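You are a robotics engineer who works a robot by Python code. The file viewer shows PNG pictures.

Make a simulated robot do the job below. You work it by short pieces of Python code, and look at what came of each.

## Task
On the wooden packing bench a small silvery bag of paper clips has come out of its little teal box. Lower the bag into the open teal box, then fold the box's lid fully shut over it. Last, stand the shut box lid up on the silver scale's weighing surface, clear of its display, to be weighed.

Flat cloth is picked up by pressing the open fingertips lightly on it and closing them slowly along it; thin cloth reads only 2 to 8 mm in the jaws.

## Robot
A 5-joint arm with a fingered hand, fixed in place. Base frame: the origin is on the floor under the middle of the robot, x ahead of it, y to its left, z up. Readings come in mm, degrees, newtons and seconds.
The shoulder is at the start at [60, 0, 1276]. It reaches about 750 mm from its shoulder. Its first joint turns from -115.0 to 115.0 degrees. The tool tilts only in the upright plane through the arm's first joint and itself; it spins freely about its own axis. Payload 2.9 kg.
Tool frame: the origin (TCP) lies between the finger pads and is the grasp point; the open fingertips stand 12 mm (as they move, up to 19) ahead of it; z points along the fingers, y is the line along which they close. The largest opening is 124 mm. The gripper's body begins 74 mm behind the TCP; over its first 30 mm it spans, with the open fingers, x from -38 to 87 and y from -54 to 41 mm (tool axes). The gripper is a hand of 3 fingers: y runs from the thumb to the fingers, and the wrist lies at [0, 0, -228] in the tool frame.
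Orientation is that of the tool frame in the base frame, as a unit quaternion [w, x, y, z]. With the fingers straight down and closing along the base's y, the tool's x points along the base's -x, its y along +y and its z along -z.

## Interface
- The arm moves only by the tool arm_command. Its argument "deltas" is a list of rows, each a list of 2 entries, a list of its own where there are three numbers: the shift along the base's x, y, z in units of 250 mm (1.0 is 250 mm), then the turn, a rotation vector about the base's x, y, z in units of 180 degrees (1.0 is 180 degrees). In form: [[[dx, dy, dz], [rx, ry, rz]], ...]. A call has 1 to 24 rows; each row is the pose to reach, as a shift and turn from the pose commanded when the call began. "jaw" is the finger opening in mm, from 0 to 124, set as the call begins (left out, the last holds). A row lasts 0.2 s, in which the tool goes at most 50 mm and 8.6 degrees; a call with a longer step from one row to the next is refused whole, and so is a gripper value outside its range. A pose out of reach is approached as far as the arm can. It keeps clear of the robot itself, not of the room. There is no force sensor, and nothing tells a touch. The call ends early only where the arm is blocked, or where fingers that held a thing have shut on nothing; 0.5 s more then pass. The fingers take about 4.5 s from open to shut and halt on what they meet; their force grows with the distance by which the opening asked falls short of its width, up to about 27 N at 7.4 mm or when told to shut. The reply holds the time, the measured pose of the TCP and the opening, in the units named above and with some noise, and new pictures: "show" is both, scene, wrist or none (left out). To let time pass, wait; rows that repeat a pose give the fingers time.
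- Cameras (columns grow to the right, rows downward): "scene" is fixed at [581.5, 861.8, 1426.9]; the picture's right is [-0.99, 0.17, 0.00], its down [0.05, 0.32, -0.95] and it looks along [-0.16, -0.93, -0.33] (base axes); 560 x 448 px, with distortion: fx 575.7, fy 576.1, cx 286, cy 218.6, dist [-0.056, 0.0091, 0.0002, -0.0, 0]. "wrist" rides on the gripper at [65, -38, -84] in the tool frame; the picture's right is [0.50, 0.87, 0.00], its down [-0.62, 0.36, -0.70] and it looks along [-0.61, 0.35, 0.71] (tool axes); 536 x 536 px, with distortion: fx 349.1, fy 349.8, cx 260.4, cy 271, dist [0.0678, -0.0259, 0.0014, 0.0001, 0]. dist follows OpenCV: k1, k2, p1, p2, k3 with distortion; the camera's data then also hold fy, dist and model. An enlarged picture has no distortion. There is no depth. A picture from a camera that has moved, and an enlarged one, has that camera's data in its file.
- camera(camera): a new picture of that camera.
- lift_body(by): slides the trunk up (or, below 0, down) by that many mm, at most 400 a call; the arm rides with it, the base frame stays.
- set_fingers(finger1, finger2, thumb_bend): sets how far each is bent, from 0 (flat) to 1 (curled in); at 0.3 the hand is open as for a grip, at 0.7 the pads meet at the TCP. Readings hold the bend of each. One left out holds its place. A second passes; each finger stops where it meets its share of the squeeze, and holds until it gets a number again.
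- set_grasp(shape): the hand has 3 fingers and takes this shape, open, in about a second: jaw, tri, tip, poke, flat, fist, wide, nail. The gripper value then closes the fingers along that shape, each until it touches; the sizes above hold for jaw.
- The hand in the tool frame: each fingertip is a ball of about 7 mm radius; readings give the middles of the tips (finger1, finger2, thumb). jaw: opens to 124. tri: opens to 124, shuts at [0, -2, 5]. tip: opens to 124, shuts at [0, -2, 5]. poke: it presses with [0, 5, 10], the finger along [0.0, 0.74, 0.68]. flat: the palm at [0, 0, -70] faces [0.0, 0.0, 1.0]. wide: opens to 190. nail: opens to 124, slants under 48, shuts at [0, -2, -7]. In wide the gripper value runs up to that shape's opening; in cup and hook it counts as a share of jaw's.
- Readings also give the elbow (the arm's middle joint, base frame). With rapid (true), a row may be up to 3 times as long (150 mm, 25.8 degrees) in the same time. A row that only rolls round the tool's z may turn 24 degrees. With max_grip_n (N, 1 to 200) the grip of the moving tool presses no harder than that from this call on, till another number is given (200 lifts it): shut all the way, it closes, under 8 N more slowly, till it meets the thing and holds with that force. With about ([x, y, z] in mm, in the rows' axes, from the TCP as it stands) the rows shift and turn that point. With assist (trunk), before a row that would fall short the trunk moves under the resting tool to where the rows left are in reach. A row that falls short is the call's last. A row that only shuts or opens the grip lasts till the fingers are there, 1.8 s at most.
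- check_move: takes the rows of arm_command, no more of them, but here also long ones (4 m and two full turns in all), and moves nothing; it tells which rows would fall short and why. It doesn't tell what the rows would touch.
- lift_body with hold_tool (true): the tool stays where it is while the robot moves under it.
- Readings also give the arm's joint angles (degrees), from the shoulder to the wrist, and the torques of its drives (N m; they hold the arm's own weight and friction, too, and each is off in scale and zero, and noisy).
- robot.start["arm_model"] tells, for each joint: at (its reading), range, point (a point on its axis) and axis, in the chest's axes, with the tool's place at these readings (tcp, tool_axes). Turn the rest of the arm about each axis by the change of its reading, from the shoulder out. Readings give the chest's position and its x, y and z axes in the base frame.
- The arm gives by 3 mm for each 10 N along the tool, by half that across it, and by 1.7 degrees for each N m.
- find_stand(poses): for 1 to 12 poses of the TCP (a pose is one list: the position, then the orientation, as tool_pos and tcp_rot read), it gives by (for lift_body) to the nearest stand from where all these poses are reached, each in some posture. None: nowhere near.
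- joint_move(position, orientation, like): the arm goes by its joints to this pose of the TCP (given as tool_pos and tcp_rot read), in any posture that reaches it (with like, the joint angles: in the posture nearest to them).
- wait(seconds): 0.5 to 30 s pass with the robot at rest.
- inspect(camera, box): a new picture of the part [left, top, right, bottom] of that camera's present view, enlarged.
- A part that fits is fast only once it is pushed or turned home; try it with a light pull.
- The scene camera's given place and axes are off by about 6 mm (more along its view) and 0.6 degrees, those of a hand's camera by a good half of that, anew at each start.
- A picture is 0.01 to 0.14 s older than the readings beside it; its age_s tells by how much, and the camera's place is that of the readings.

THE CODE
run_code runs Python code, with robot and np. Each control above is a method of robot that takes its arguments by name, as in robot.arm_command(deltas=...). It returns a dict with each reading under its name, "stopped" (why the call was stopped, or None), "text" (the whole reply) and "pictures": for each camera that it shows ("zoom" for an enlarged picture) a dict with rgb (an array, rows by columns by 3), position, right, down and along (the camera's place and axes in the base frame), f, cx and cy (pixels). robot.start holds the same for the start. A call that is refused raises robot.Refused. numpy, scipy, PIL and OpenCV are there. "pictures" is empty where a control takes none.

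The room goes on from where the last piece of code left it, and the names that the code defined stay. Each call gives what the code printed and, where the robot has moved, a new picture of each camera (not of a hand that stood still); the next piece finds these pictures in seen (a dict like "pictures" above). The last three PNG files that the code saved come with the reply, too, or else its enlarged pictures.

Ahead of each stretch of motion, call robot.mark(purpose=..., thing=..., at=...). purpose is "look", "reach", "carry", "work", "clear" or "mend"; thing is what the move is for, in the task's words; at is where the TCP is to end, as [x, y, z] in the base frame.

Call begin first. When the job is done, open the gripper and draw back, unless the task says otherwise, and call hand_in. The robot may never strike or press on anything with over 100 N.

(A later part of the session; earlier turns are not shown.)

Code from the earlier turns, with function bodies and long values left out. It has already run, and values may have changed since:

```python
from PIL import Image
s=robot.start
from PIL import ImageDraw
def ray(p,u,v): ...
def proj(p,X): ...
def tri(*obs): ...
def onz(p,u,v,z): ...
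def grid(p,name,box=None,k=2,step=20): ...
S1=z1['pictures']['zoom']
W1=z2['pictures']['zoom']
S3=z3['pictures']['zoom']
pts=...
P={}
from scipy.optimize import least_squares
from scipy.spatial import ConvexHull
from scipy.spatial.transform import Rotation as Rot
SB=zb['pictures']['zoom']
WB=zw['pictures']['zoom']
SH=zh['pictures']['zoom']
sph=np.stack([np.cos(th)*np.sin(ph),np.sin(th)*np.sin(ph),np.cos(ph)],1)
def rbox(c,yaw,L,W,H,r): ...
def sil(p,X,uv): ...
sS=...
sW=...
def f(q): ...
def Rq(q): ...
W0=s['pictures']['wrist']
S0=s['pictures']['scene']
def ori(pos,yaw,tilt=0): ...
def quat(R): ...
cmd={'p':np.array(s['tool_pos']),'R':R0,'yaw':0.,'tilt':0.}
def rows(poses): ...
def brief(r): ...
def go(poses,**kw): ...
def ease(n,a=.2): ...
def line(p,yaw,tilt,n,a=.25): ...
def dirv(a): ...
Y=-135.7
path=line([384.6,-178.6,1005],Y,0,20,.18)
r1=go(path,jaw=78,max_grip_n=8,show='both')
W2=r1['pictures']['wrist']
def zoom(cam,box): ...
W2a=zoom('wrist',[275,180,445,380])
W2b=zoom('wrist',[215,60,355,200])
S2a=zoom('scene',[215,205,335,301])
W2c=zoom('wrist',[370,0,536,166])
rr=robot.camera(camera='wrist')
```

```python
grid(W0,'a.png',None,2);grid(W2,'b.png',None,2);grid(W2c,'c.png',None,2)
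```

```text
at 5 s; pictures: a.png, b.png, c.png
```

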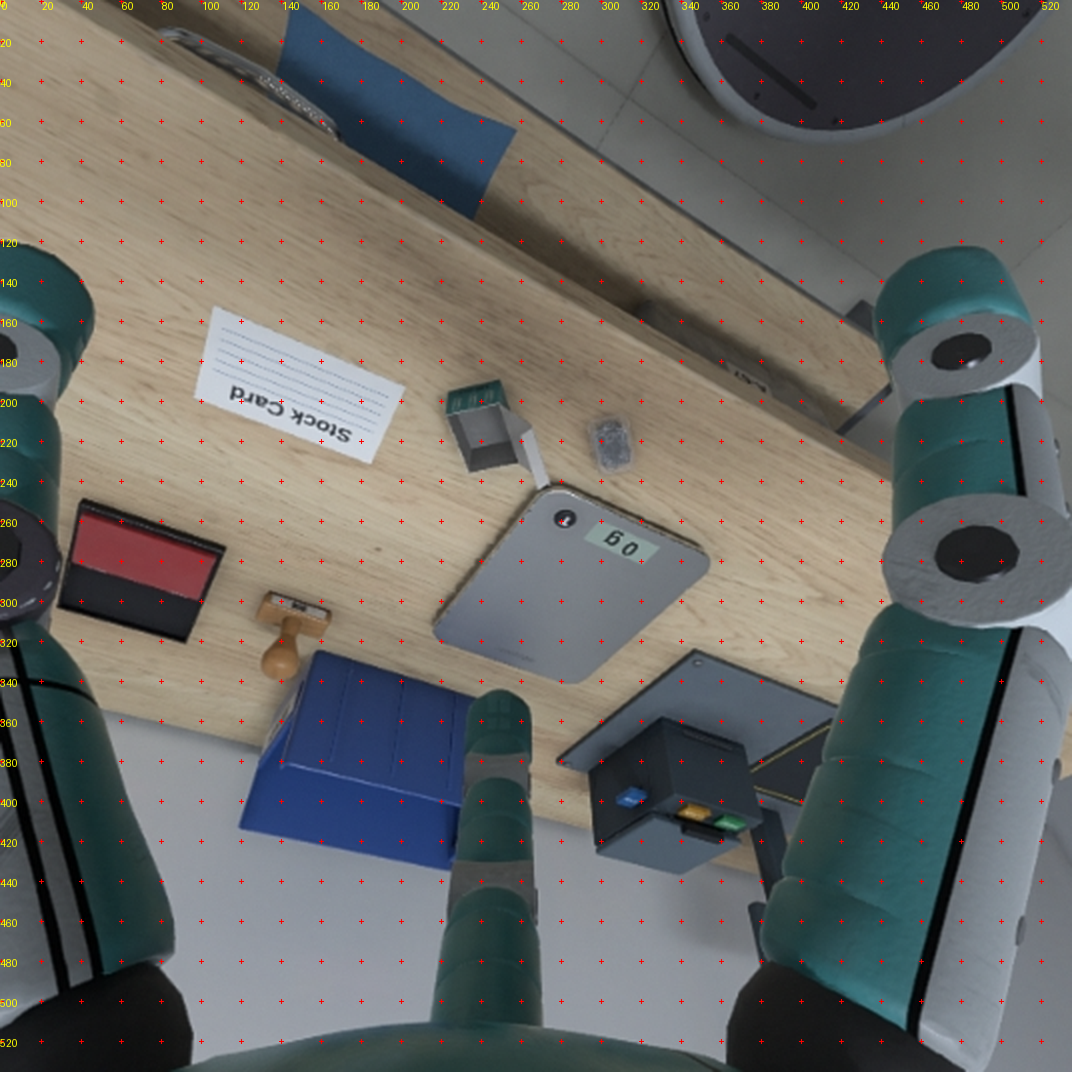

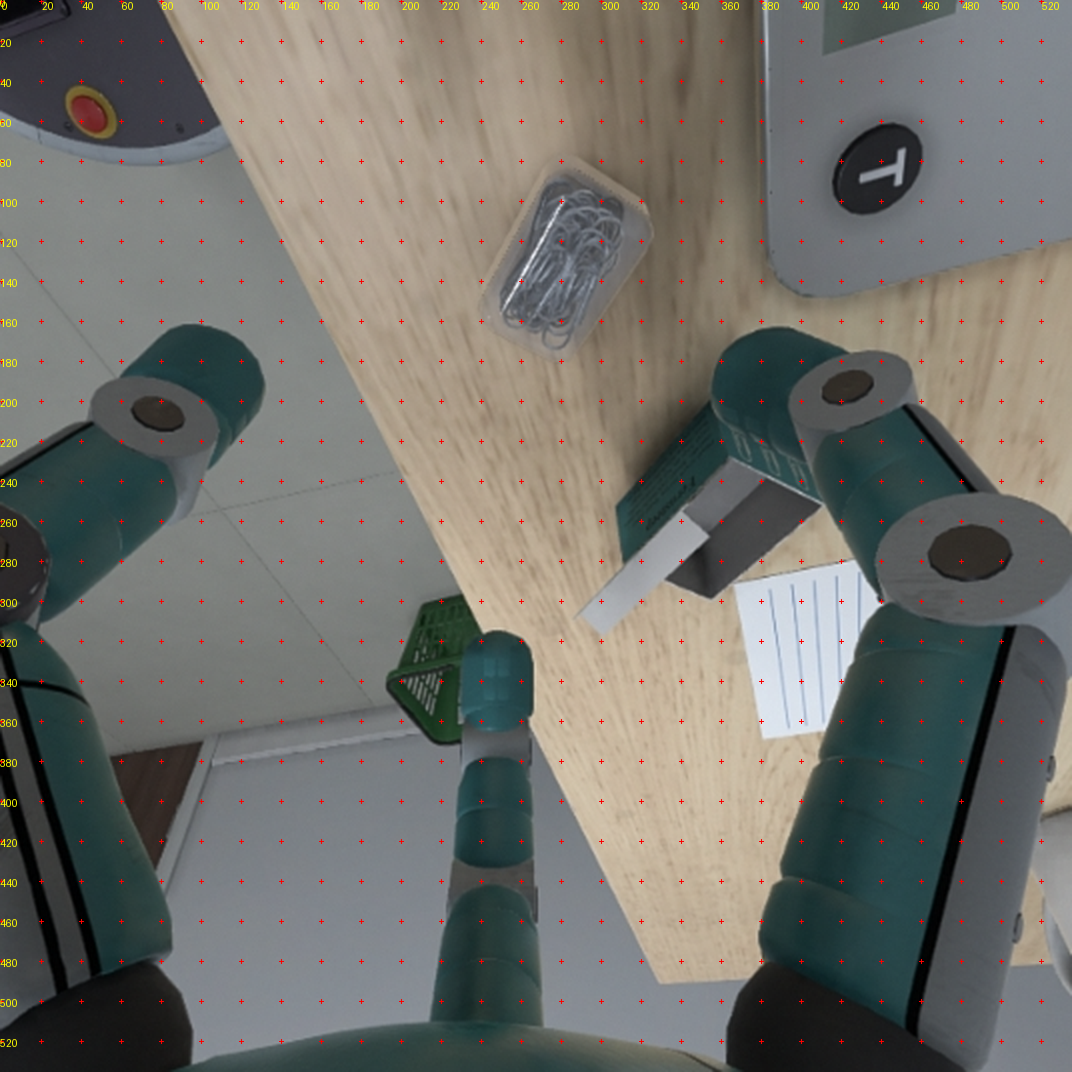

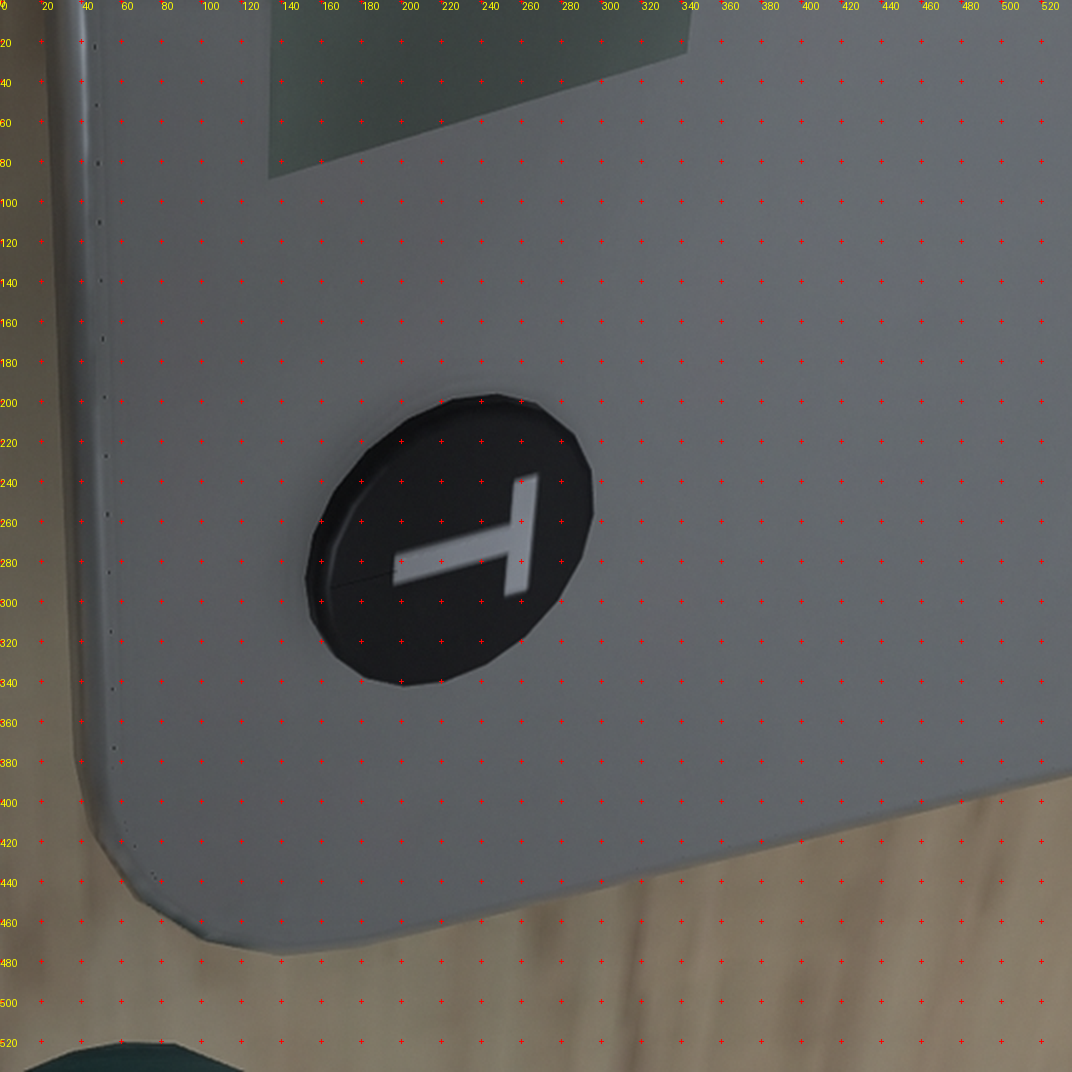

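```python
def corr(p,e,e2=None):
    q=dict(p);M=np.stack([p['right'],p['down'],p['along']],1)
    q['position']=p['position']+M@e[:3]
    M=M@Rot.from_rotvec(np.radians(e[3:6])).as_matrix()
    if e2 is not None:
        q['position']=q['position']+e2[:3];M=Rot.from_rotvec(np.radians(e2[3:])).as_matrix()@M
    q['right'],q['down'],q['along']=M.T
    return q
obs=[] # name, pic, kind(view id), uv, sigma
for k,(a,b) in pts.items():
    if k!='bag': obs+= [(k,S1,'s',a,1.),(k,W1,0,b,1.)]
for k,uv in dict(A=(406.5,194),B=(282,128.5),D=(260,322),LB=(227,191),LC=(72,347),FB=(256,235.5),FC=(112.5,370),Cb=(129,195),c1=(288.5,299.5),c2=(325,506)).items(): obs.append((k,W2a,1,uv,1.2))
obs+=[('disp1',W2c,1,(133,88.5),1.2),('disp2',W2c,1,(343,25.5),1.2),('T',W2c,1,(196,284),1.5),('T',W1,0,(331,438.5),1.),('T',S1,'s',(184.5,303.5),1.),
('c1',W0,0,(202,192),.5),('c2',W0,0,(106,152),.5),('c3',W0,0,(96,197.5),.5),('c4',W0,0,(185,230.5),.5),('c2',S2a,'s',(184.5,170.5),1),('c3',S2a,'s',(42,182),1),('c4',S2a,'s',(72.5,278),1),
('bolt',W0,0,(348,330),.6),('bolt',S3,'s',(212,414),1.2),('disp3',W0,0,(329,271.5),.6),('disp3',S3,'s',(396,261.5),1.2),('disp4',W0,0,(321,281.5),.6),('disp4',S3,'s',(357,265),1.2),
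('tc',W2,1,(329,490.5),.7),('tc',S0,'s',(274.5,190.5),.8)]
names=sorted({o[0] for o in obs})
X0={k:tri(*[(o[1],*o[3]) for o in obs if o[0]==k])[0] for k in names}
def tipsw(r,t=None): return Rq(r['tcp_rot']).apply(r['fingertips'] if t is None else t)+r['tool_pos']
def nomt(r_): return np.array([[r_*.866,r_*.5,4.8],[-r_*.866,r_*.5,4.8],[0,-r_,4.8]])
t0=tipsw(s,nomt(68.8));t1=tipsw(r1,nomt(45.8))
def fb(q,show=False):
    ew,es,v0,v1=q[:6],q[6:12],q[12:18],q[18:24];X=dict(zip(names,q[24:].reshape(-1,3)))
    C=lambda p,k: corr(p,es) if k=='s' else corr(p,ew,(v0,v1)[k])
    res=[ew/[2.5,2.5,2.5,.35,.35,.35],es/[5,5,9,.6,.6,.6],v0/[.5,.5,.5,.1,.1,.1],v1/[.5,.5,.5,.1,.1,.1]]
    for k,p,kind,uv,sg in obs:
        res.append((proj(C(p,kind),X[k])[0]-uv)/sg)
        if show and np.abs(res[-1]).max()>1.5: print(k,kind,res[-1].round(1))
    n0=len(res)
    res.append((proj(C(SH,'s'),t0)-[(411,385),(144,391),(218,354)]).ravel()/3)
    res.append((proj(C(S2a,'s'),t1)-[(289,205),(398.5,146),(481,211)]).ravel()/3)
    res.append((proj(C(W0,0),t0)-[(476,155),(249,358),(8,154)]).ravel()/[6,8,1.5,4,8,8])
    res.append((proj(C(W2,1),t1)-[(387,192),(248,331),(99,191)]).ravel()/[5,6,1.5,4,5,6])
    res.append(np.array([X[k][2]-X['Cb'][2]-.5 for k in('c1','c2','c3','c4','tc')])/.6)
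    res.append(np.array([X[k][2]-X['A'][2] for k in 'BCD'])/.3)
    if show: print([x.round(1) for x in res[n0:]])
    return np.concatenate(res)
rb=least_squares(fb,np.r_[np.zeros(24),np.concatenate([X0[k] for k in names])],loss='soft_l1')
fb(rb.x,True);q=rb.x;ew,es,v0,v1=q[:6],q[6:12],q[12:18],q[18:24];X=dict(zip(names,q[24:].reshape(-1,3)))
print(q[:24].reshape(4,6).round(2));print(np.sqrt(np.diag(np.linalg.inv(rb.jac.T@rb.jac)))[:30].round(2))
for k in names: print(k,X[k].round(1))
for a,b in ['AB','BC','CD','DA',('B','LB'),('C','LC'),('C','Cb'),('FB','FC')]:
    d=X[b]-X[a];print(a,b,d.round(1),np.linalg.norm(d).round(1),np.degrees(np.arctan2(d[1],d[0])).round(1))
sW2=[(255,65),(280,72),(340,109),(398,146),(411,161),(423,197),(424,220),(408,254),(345,345),(280,440),(255,457),(230,455),(170,425),(115,397),(99,381),(91,357),(96,315),(107,285),(160,188),(215,88),(233,72)]
def f(q):
    Xb=rbox(q[:3],*q[3:8])
    return np.r_[sil(corr(SB,es),Xb,sS)/5.6,sil(corr(WB,ew,v0),Xb,sW)/7.4,sil(corr(W2b,ew,v1),Xb,sW2)/7.4]
r=least_squares(f,[396,-190,916,48,40,28,18,4]);bag=r.x;print(bag.round(1),np.abs(r.fun).max())
```

```text
c1 0 [0.  1.6]
c4 0 [-0.7  1.6]
[array([ 0. , -0.3,  0.5,  0.2,  0.2, -0.4]), array([ 0.6, -0.8,  0.1,  0.3, -0.5, -0.5]), array([-1.2,  0. ,  0.5,  0.6,  0.8, -0.1]), array([-1.5, -0.5, -0.6, -0.4,  0.7, -0.5]), array([-1.1, -0.2, -0.3, -0.2,  0. ]), array([ 0.2,  0.5, -0.1])]
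[[ 4.85 -2.43 -1.98 -0.43  0.25 -0.09]
 [-0.15 -2.85  1.51 -0.48 -0.25 -0.01]
 [-0.2   0.21 -0.19 -0.03  0.03  0.05]
 [-0.17  0.08  0.19 -0.08  0.   -0.03]]
[0.77 0.76 1.15 0.13 0.15 0.16 3.55 2.98 3.67 0.14 0.17 0.13 0.52 0.52
 0.53 0.1  0.1  0.1  0.49 0.49 0.52 0.13 0.1  0.09 0.64 0.8  0.94 0.56
 0.8  0.95]
A [ 460.9 -265.9  929.9]
B [ 434.6 -239.4  930. ]
C [ 398.1 -275.6  930. ]
Cb [ 397.9 -275.7  901.1]
D [ 424.8 -302.3  929.9]
FB [ 422.9 -231.5  966.8]
FC [ 390.3 -263.8  966.9]
LB [ 419.2 -223.6  962.2]
LC [ 382.7 -260.1  961.9]
T [ 467.3 -175.8  921.9]
bolt [575.4  44.8 911.2]
c1 [ 436.5 -330.2  901. ]
c2 [ 443.  -456.5  901.5]
c3 [ 518.6 -453.2  901.4]
c4 [ 511.7 -326.1  901.5]
disp1 [ 459.5 -151.1  919.3]
disp2 [ 483.5 -151.2  919.1]
disp3 [458.9 -94.4 917.7]
disp4 [483.1 -92.  918.9]
tc [ 330.1 -886.2  901.6]
A B [-26.3  26.5   0.1] 37.4 134.8
B C [-36.4 -36.2   0.1] 51.4 -135.2
C D [ 26.7 -26.7  -0.2] 37.8 -45.0
D A [36.1 36.4  0. ] 51.2 45.3
B LB [-15.3  15.7  32.2] 39.0 134.2
C LC [-15.4  15.4  31.8] 38.6 135.0
C Cb [ -0.2  -0.1 -28.9] 28.9 -145.6
FB FC [-32.6 -32.3   0. ] 45.9 -135.2
[ 399.6 -180.9  911.5   45.    43.8   29.6   20.5    5.8] 0.46337902500949574
at 5 s; pictures: none, as the robot has not moved
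```

```python
Y=-135.
U=dirv(45);V=dirv(-45)
g=np.array([399.6,-180.9,920.])-16.5*V
robot.mark(purpose='reach',thing='bag of paper clips',at=g.tolist())
r2=go(line(g+[0,-.5,0],Y,0,7,.35),show='both')
W3=r2['pictures']['wrist']
W3a=zoom('wrist',[140,130,420,410]);S3a=zoom('scene',[245,240,335,312])
def overlay(p,pc,name,lines=(),ptsl=(),hulls=(),k=2):
    im=Image.fromarray(p['rgb']).resize((p['rgb'].shape[1]*k,p['rgb'].shape[0]*k),Image.LANCZOS);d=ImageDraw.Draw(im)
    for L in lines: d.line([tuple(x) for x in (proj(pc,np.array(L))+.5)*k],fill=(255,255,0))
    for H in hulls:
        uv=(proj(pc,H)+.5)*k;h=ConvexHull(uv).vertices;d.line([tuple(x) for x in uv[np.r_[h,h[0]]]],fill=(255,0,0))
    for x in ptsl:
        u,v=(proj(pc,x)[0]+.5)*k;d.ellipse([u-2,v-2,u+2,v+2],fill=(0,255,0))
    im.save(name)
hl=[rbox(bag[:3],*bag[3:])]+[t+7*sph for t in tipsw(r2)]
overlay(W3a,corr(W3a,ew),'a.png',hulls=hl);overlay(S3a,corr(S3a,es),'b.png',hulls=hl)
print(tipsw(r2).round(1),((tipsw(r2)-bag[:3])@np.stack([U,V,[0,0,1]],1)).round(1))
```

```text
{'stopped': None, 'clock': 6.9, 'tool_pos': [388.9, -170.1, 921.4], 'tcp_rot': [-0.001, 0.925, 0.381, 0.001], 'width': 78.2, 'bend': [0.45, 0.45, 0.45], 'fingertips': [[39.4, 23.2, 4.6], [-38.7, 22.7, 4.5], [-1.1, -46.2, 4.7]], 'joint angles': [27.4, 66.9, 0.0, 99.5, 0.0, 13.5, 17.8], 'joint torques': [0.22, -10.26, 0.19, -0.42, 0.01, -0.21, -0.04], 'chest position': [0.8, 0.1, 1276.5]}
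cmd [ 387.9 -169.7  920. ] -135.0 0.0
[[ 433.2 -158.8  916.9]
 [ 377.4 -213.5  916.8]
 [ 355.6 -138.1  916.7]] [[ 39.4   8.1   5.4]
 [-38.7   7.3   5.3]
 [ -0.8 -61.4   5.2]]
at 7 s; pictures: scene, wrist, a.png, b.png
```

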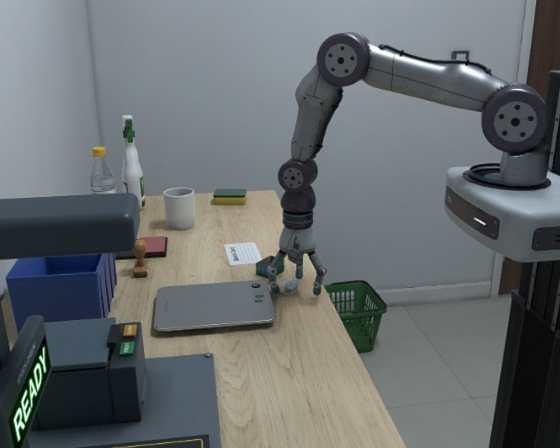

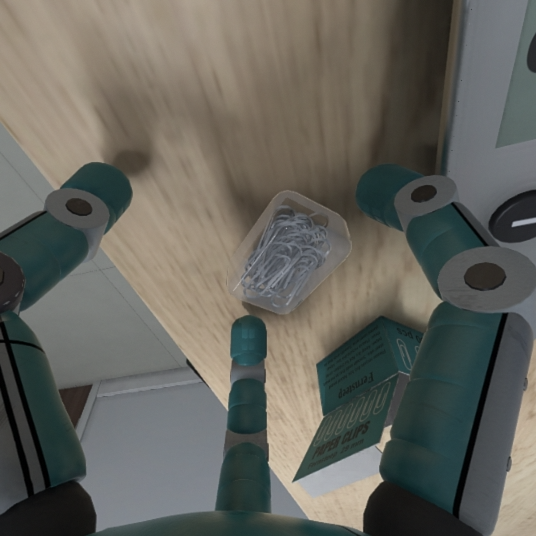

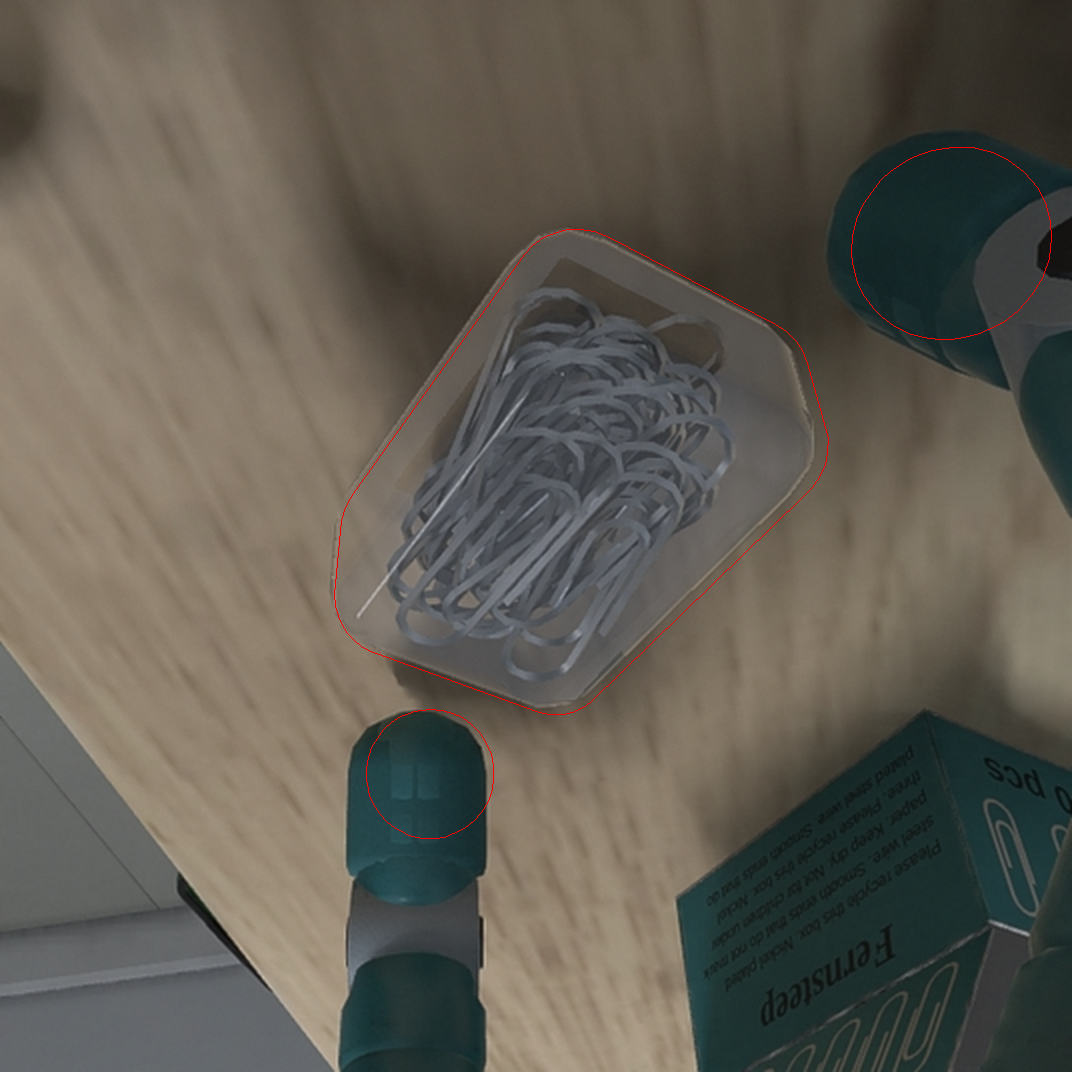

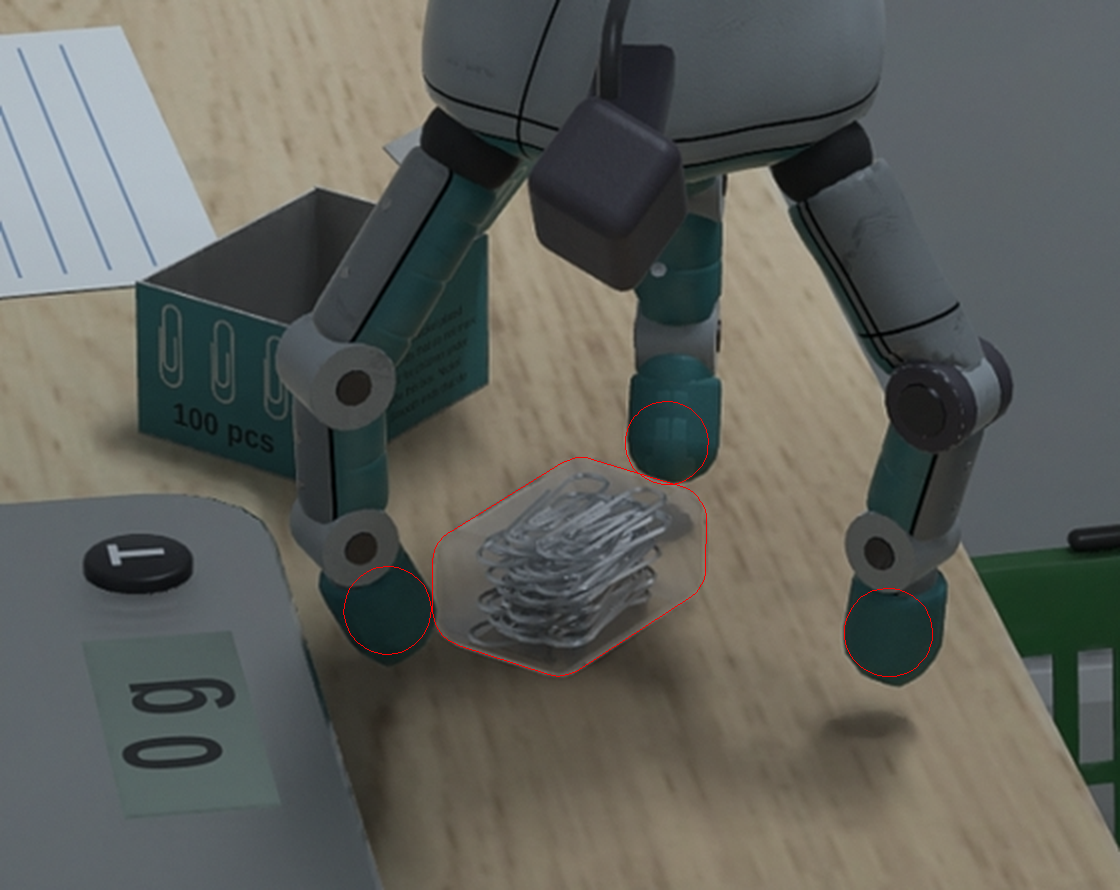

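```python
r3=robot.set_fingers(finger1=0.565,finger2=0.565);brief(r3)
W4a=zoom('wrist',[140,130,420,410]);S4a=zoom('scene',[245,240,335,312])
hl=[rbox(bag[:3],*bag[3:])]+[t+7*sph for t in tipsw(r3)]
overlay(W4a,corr(W4a,ew),'a.png',hulls=hl);overlay(S4a,corr(S4a,es),'b.png',hulls=hl)
print(((tipsw(r3)-bag[:3])@np.stack([U,V,[0,0,1]],1)).round(1))
```

```text
{'stopped': None, 'clock': 8.1, 'tool_pos': [389.0, -170.2, 921.5], 'tcp_rot': [0.0, 0.925, 0.381, 0.001], 'width': 51.0, 'bend': [0.55, 0.55, 0.45], 'fingertips': [[26.0, 15.5, 4.7], [-26.1, 14.6, 4.9], [-1.1, -46.2, 4.7]], 'joint angles': [27.4, 66.9, 0.0, 99.5, 0.0, 13.5, 17.8], 'joint torques': [0.27, -9.83, 0.24, -0.63, 0.01, -0.08, -0.02], 'chest position': [0.9, 0.1, 1276.5]}
[[ 26.    0.5   5.4]
 [-26.1  -0.6   5.1]
 [ -0.9 -61.3   5.3]]
at 8 s; pictures: scene, wrist, a.png, b.png
```

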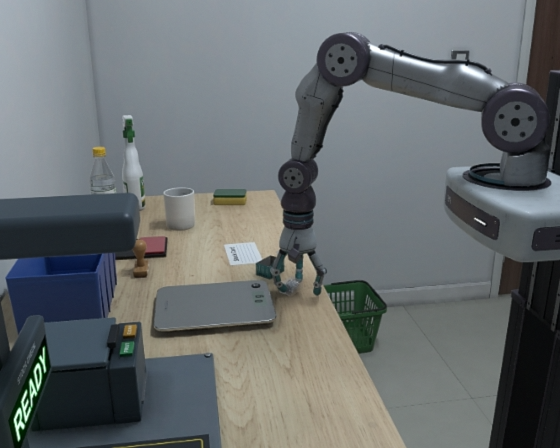

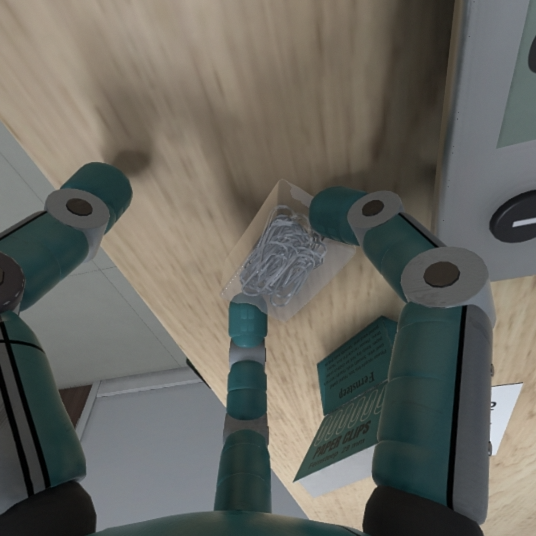

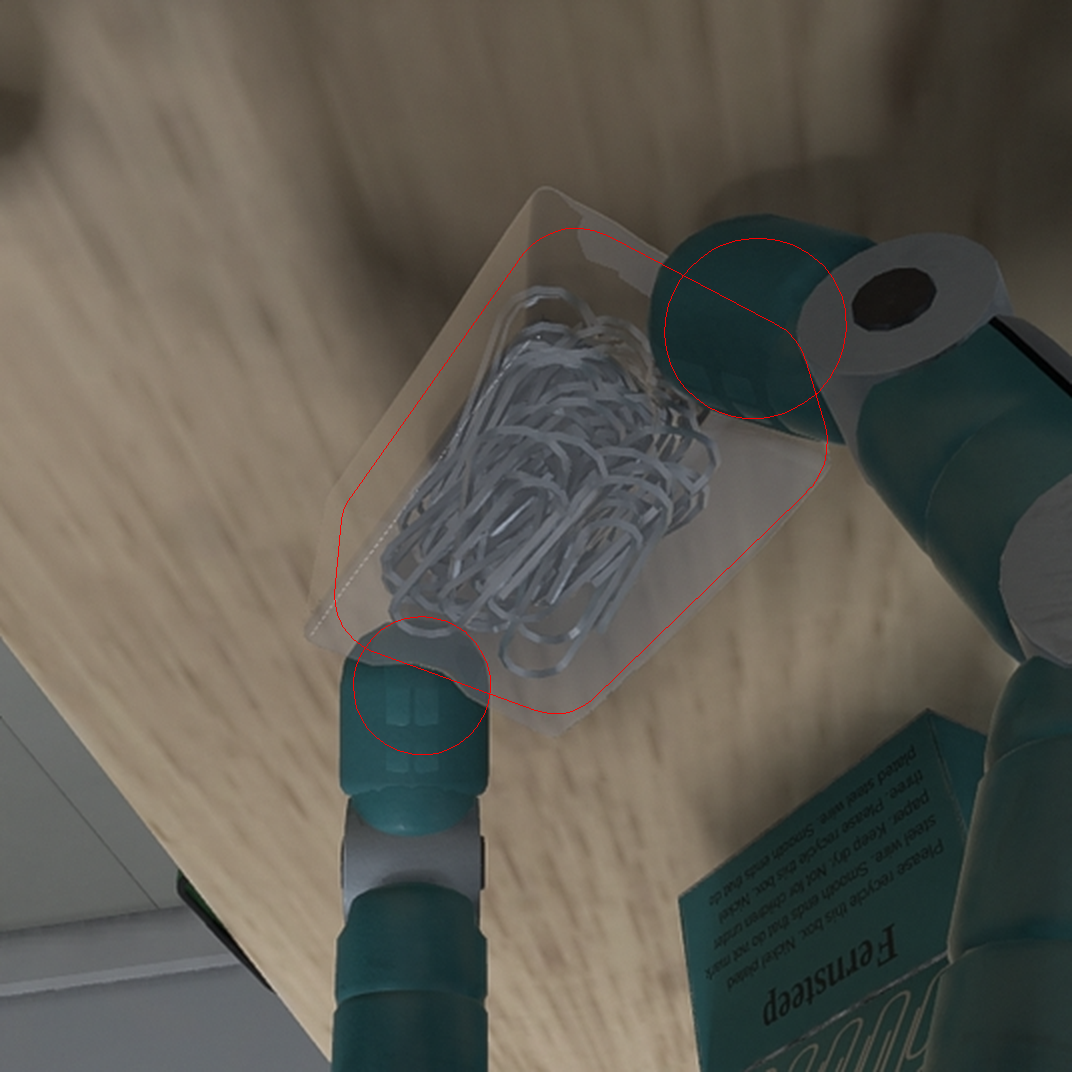

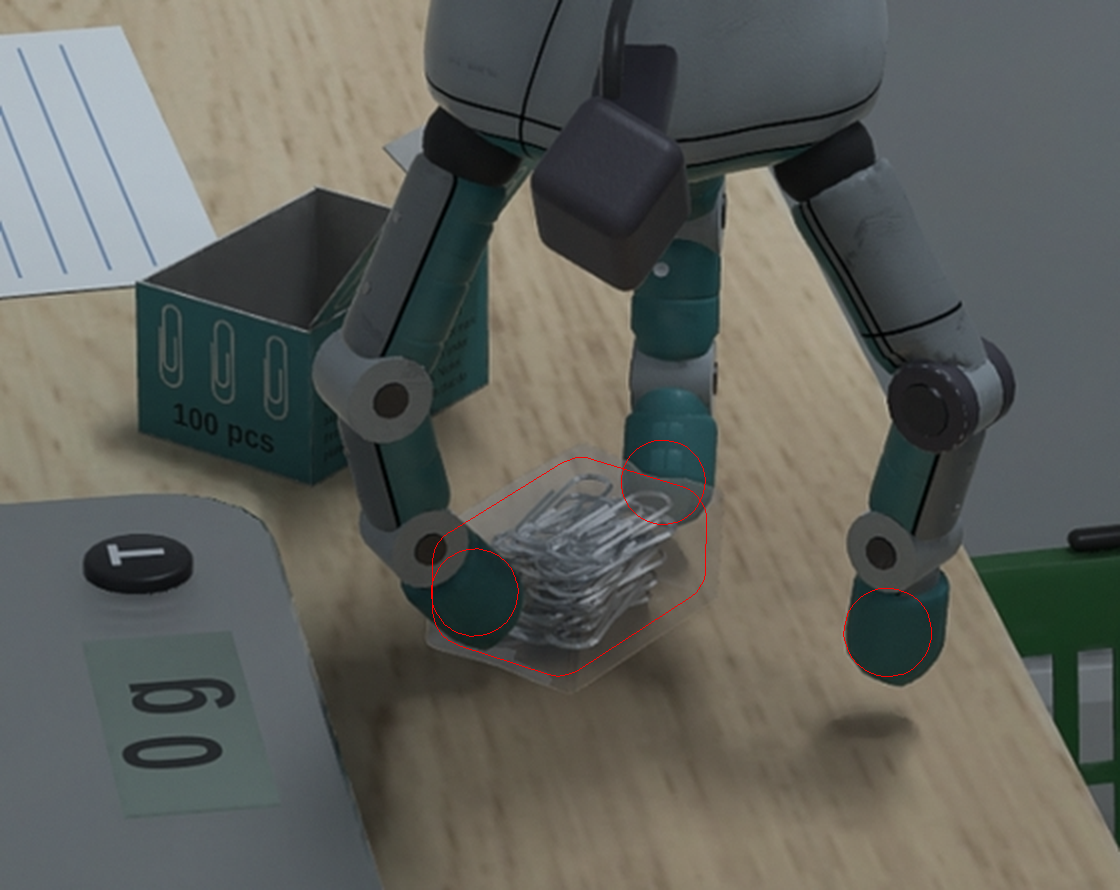

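```python
from scipy.interpolate import BSpline
BC=np.array([429.6,-270.8,0]);Z=np.array([0,0,1.]);M=np.stack([U,V,Z],1)
def bx(u,v,z): return BC+u*U+v*V+z*Z
def tob(p): return ((np.array(p)-BC)@M).round(1)
def curve(ctrl,yaw,tilt,n,a=.25,k=2):
    c=np.array([cmd['p']]+list(ctrl));m=len(c)
    sp=BSpline(np.r_[np.zeros(k),np.linspace(0,1,m-k+1),np.ones(k)],c,k)
    Q=sp(np.linspace(0,1,400));L=np.r_[0,np.cumsum(np.linalg.norm(np.diff(Q,axis=0),axis=1))];L/=L[-1]
    return [(np.array([np.interp(e,L,Q[:,j]) for j in range(3)]),cmd['yaw']+(yaw-cmd['yaw'])*e,cmd['tilt']+(tilt-cmd['tilt'])*e) for e in ease(n,a)]
h=bx(0,-15.3,958)
path=curve([cmd['p']+[0,0,88],bx(0,-15.3,1015),h],Y,0,15,.3)
for p,_,_ in path: print(tob(p+15.5*V-19*Z))
robot.mark(purpose='carry',thing='bag of paper clips',at=bx(0,-15,943).tolist())
r4=go(path,show='both')
def boxlines(c=None,yaw=45,L=51.3,W=37.6,z0=901,z1=930):
    c=BC if c is None else np.array([c[0],c[1],0]);u=dirv(yaw);v=dirv(yaw-90)
    cs=[c+a*L/2*u+b*W/2*v for a,b in[(1,1),(1,-1),(-1,-1),(-1,1),(1,1)]]
    return [[x+z1*Z for x in cs],[x+z0*Z for x in cs]]+[[x+z0*Z,x+z1*Z] for x in cs[:4]]
W5a=zoom('wrist',[150,100,410,360]);S5a=zoom('scene',[230,215,320,287])
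bc=np.array(r4['tool_pos'])+bag[:3]-r3['tool_pos'];print(tob(bc))
overlay(W5a,corr(W5a,ew),'a.png',lines=boxlines());overlay(S5a,corr(S5a,es),'b.png',lines=boxlines())
```

```text
[ 42.  -85.4 903.1]
[ 42.  -85.3 909.4]
[ 41.7 -84.9 919.8]
[ 41.1 -83.5 934.4]
[ 39.4 -80.2 952.3]
[ 36.3 -73.9 969.7]
[ 31.  -63.1 984. ]
[ 23.6 -47.8 991.7]
[ 15.3 -31.  992.2]
[  7.6 -15.3 985.7]
[  2.6  -5.1 971.7]
[ 7.000e-01 -1.200e+00  9.577e+02]
[ 1.000e-01 -1.000e-01  9.474e+02]
[0.000e+00 2.000e-01 9.411e+02]
[0.00e+00 2.00e-01 9.39e+02]
{'stopped': None, 'clock': 11.4, 'tool_pos': [419.9, -260.2, 957.9], 'tcp_rot': [-0.001, 0.925, 0.381, 0.001], 'width': 50.1, 'bend': [0.56, 0.56, 0.45], 'fingertips': [[24.8, 14.4, 4.7], [-24.5, 13.8, 4.3], [-1.1, -46.2, 4.7]], 'joint angles': [35.9, 68.5, 0.0, 76.4, 0.0, 35.0, 9.3], 'joint torques': [0.03, -10.59, 0.22, -1.29, 0.0, -0.22, 0.01], 'chest position': [0.9, -0.4, 1276.5]}
cmd [ 418.8 -260.   958. ] -135.0 0.0
[6.000e-01 7.000e-01 9.479e+02]
at 11 s; pictures: scene, wrist, a.png, b.png
```

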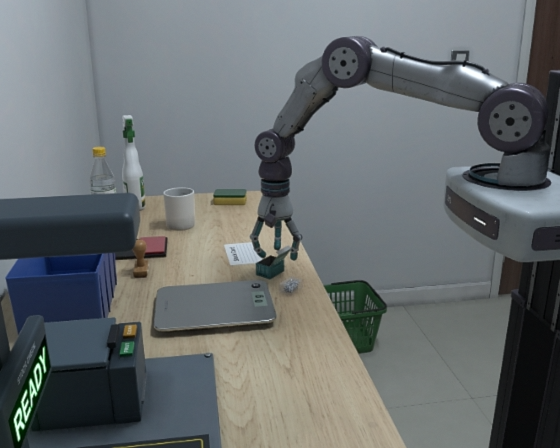

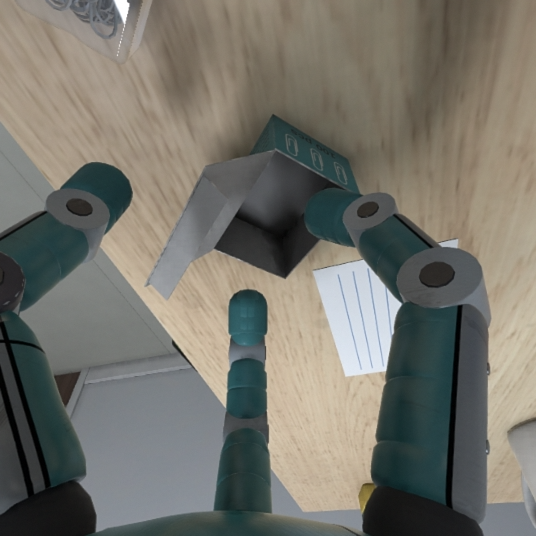

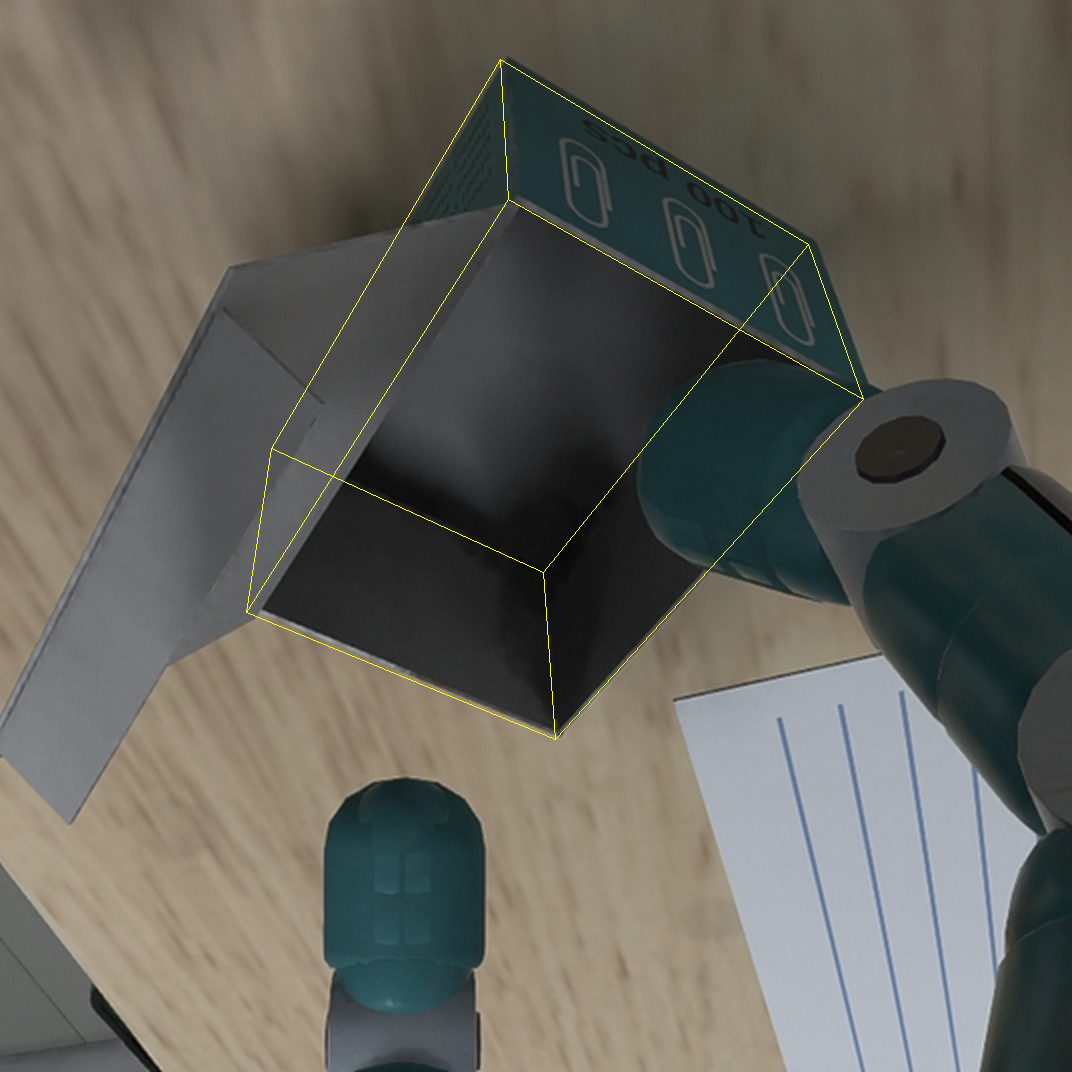

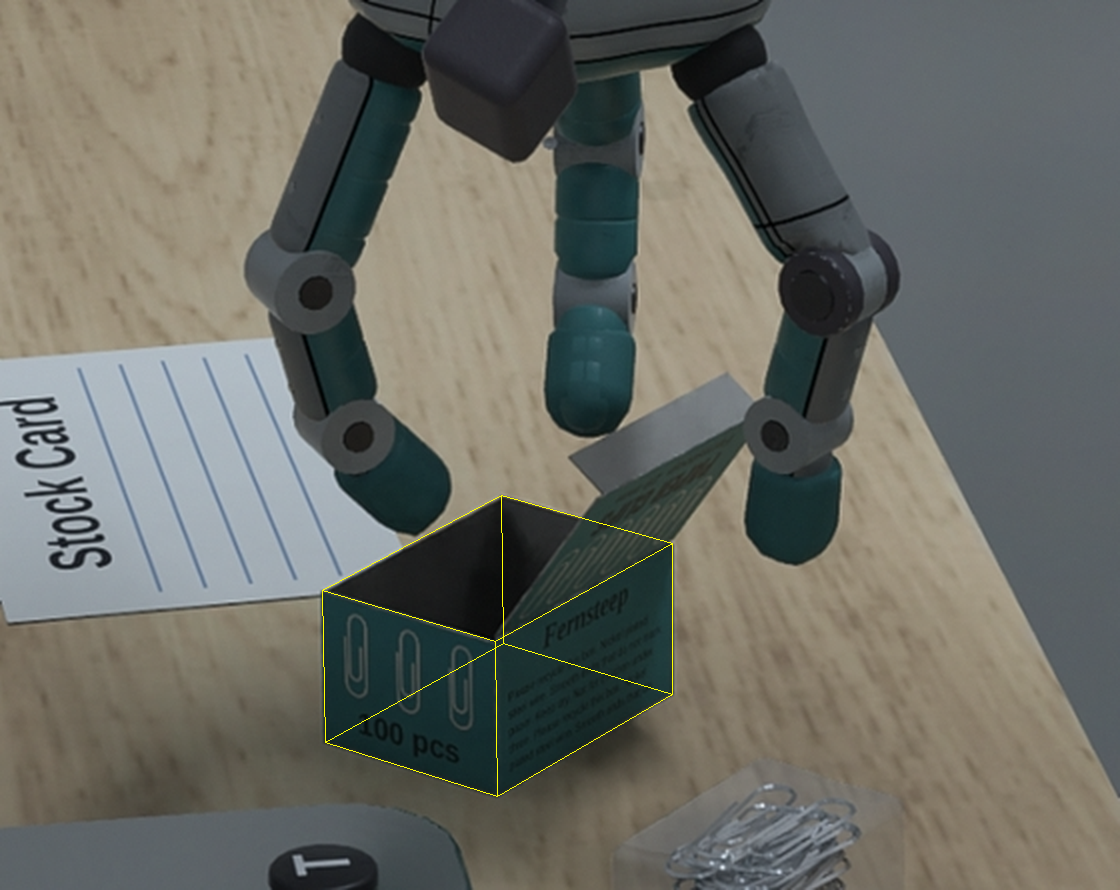

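```python
np.set_printoptions(suppress=True)
S6=zoom('scene',[268,268,313,304]);W6=zoom('wrist',[0,0,170,170])
hl=[rbox(bag[:3],*bag[3:])]
overlay(W6,corr(W6,ew),'a.png',hulls=hl);overlay(S6,corr(S6,es),'b.png',hulls=hl)
```

```text
at 11 s; pictures: a.png, b.png
```

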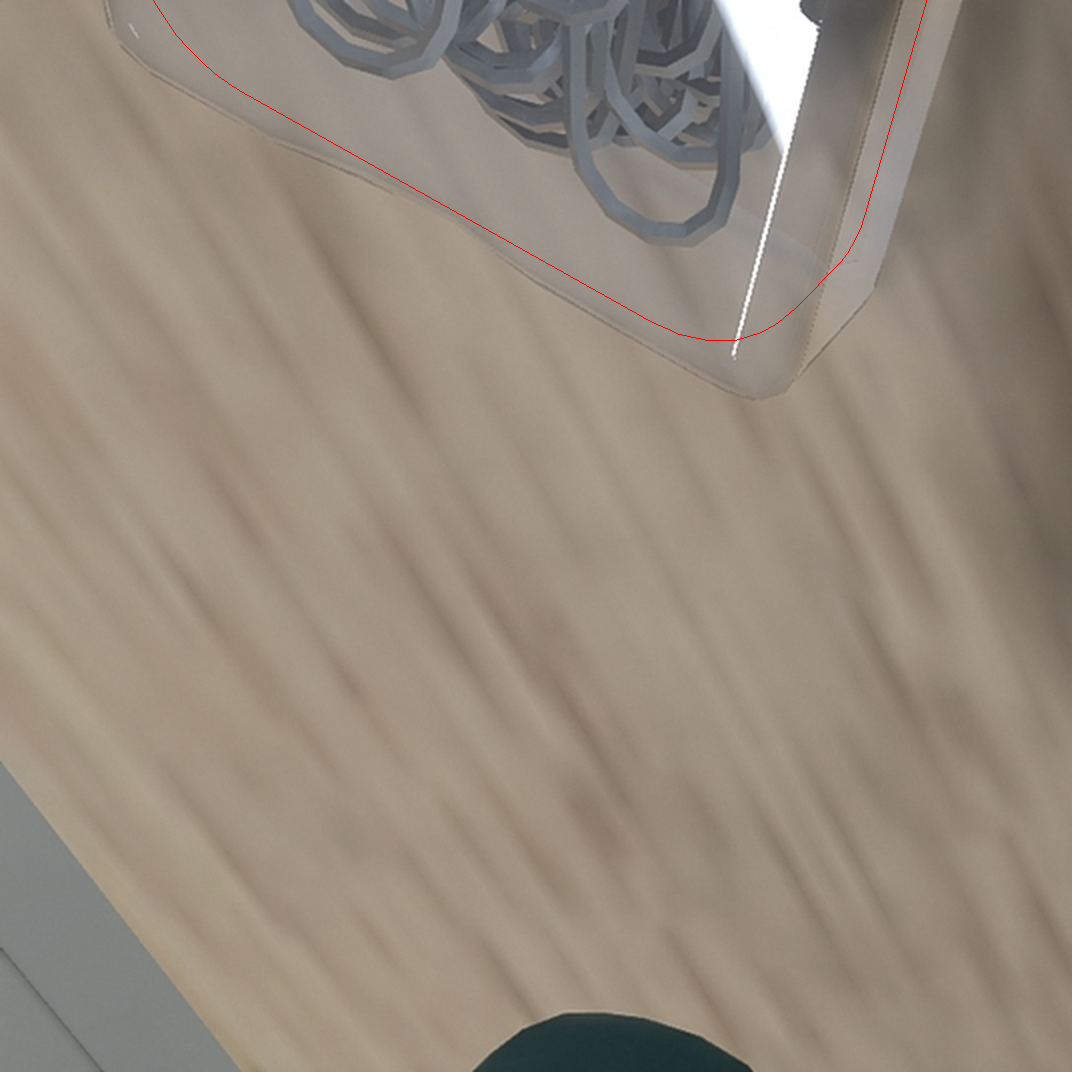

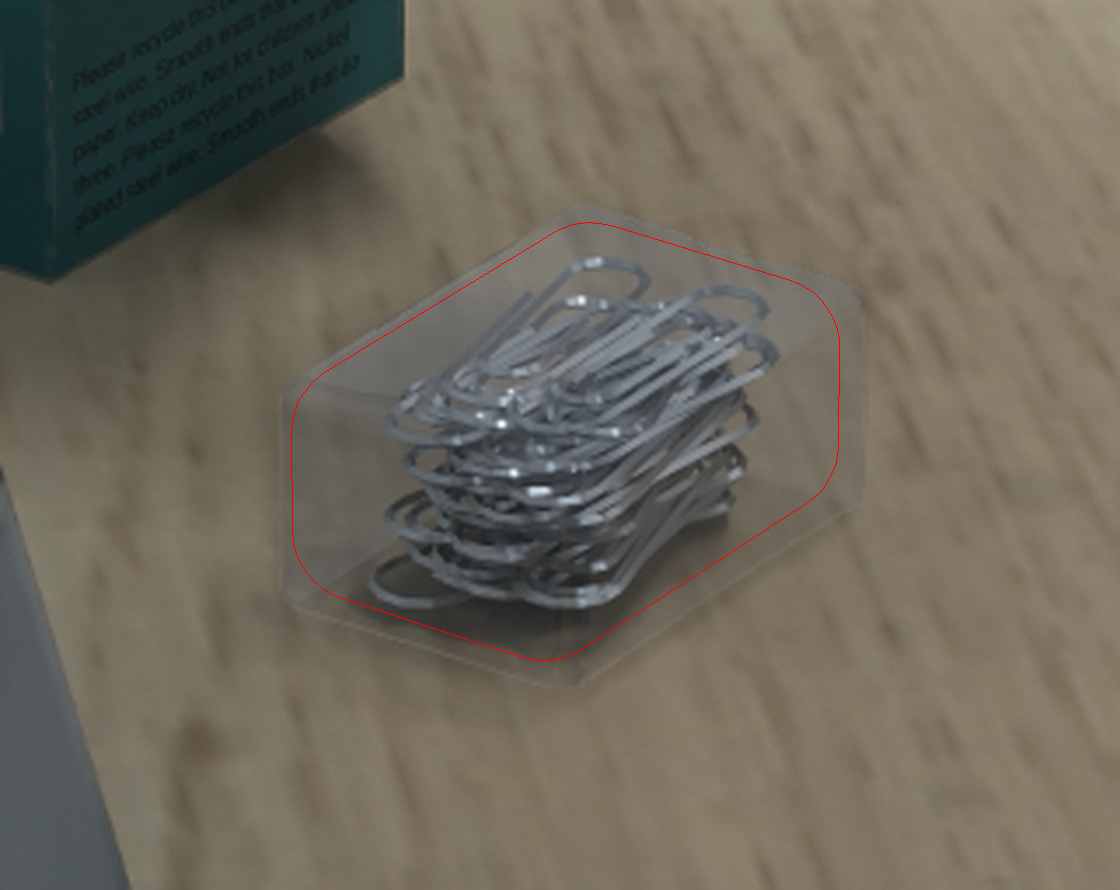

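```python
a6=np.array([(585,205),(720,243),(855,285),(866,310),(865,400),(860,505),(720,600),(580,686),(430,648),(290,607),(281,500),(282,395),(420,300)])/2
b6=np.array([(108,10),(135,62),(270,138),(620,330),(760,400),(795,385),(875,288),(920,140),(960,10)])/2
def f(q):
    Xb=rbox(q[:3],*q[3:8]);return np.r_[sil(corr(S6,es),Xb,a6)/4.8,sil(corr(W6,ew),Xb,b6)/8,(q[2]-q[6]/2-901)]
r=least_squares(f,[399,-180,911.5,45,44,30,21,2]);bag2=r.x;print(bag2.round(1),np.abs(r.fun).max())
assert np.linalg.norm(bag2[:2]-bag[:2])<3.5 and abs(bag2[3]-45)<4
g=np.array([399.0,-180.3,916.])-15.6*V
path=curve([cmd['p']+[0,0,42],g+[0,0,92],g],Y,0,14,.3)
robot.mark(purpose='mend',thing='bag of paper clips',at=g.tolist())
r5=go(path,jaw=76,show='both')
print(((tipsw(r5)-bag2[:3])@M).round(1))
```

```text
[ 399.  -181.4  910.6   46.1   43.3   31.1   20.7    2.6] 1.1094858529438927
{'stopped': None, 'clock': 14.5, 'tool_pos': [389.4, -167.6, 917.2], 'tcp_rot': [0.0, 0.925, 0.381, 0.001], 'width': 76.6, 'bend': [0.45, 0.45, 0.46], 'fingertips': [[39.4, 22.4, 5.4], [-39.3, 22.1, 5.6], [-0.3, -44.9, 4.5]], 'joint angles': [27.1, 67.6, 0.0, 99.2, 0.0, 13.2, 18.1], 'joint torques': [0.19, -9.77, 0.13, -0.57, 0.01, -0.2, -0.02], 'chest position': [0.8, 0.1, 1276.5]}
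cmd [ 388.  -169.3  916. ] -135.0 0.0
[[ 42.3   6.    1.3]
 [-36.4   5.4   1. ]
 [  2.9 -61.5   2.1]]
at 15 s; pictures: scene, wrist
```

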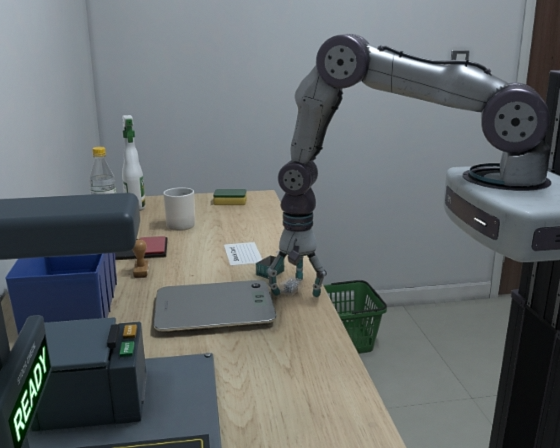

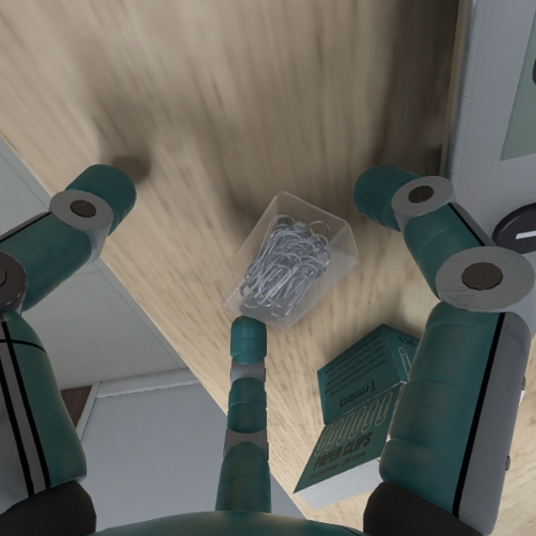

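```python
r6=robot.set_fingers(finger1=0.605,finger2=0.605);brief(r6)
W7=zoom('wrist',[180,150,400,370]);S7=zoom('scene',[262,262,322,310])
hl=[t+7*sph for t in tipsw(r6)]
overlay(W7,corr(W7,ew),'a.png',hulls=hl);overlay(S7,corr(S7,es),'b.png',hulls=hl)
print(((tipsw(r6)-bag2[:3])@M).round(1))
```

```text
{'stopped': None, 'clock': 15.8, 'tool_pos': [389.4, -167.7, 917.3], 'tcp_rot': [0.0, 0.925, 0.381, 0.001], 'width': 49.4, 'bend': [0.55, 0.55, 0.46], 'fingertips': [[25.0, 14.0, 6.2], [-25.5, 15.0, 6.0], [-0.3, -44.9, 4.5]], 'joint angles': [27.1, 67.6, 0.0, 99.2, 0.0, 13.2, 18.0], 'joint torques': [0.22, -9.81, 0.17, -0.59, -0.01, -0.1, -0.02], 'chest position': [0.9, 0.0, 1276.5]}
[[ 27.9  -2.4   0.6]
 [-22.6  -1.6   0.7]
 [  2.8 -61.4   2.2]]
at 16 s; pictures: scene, wrist, a.png, b.png
```

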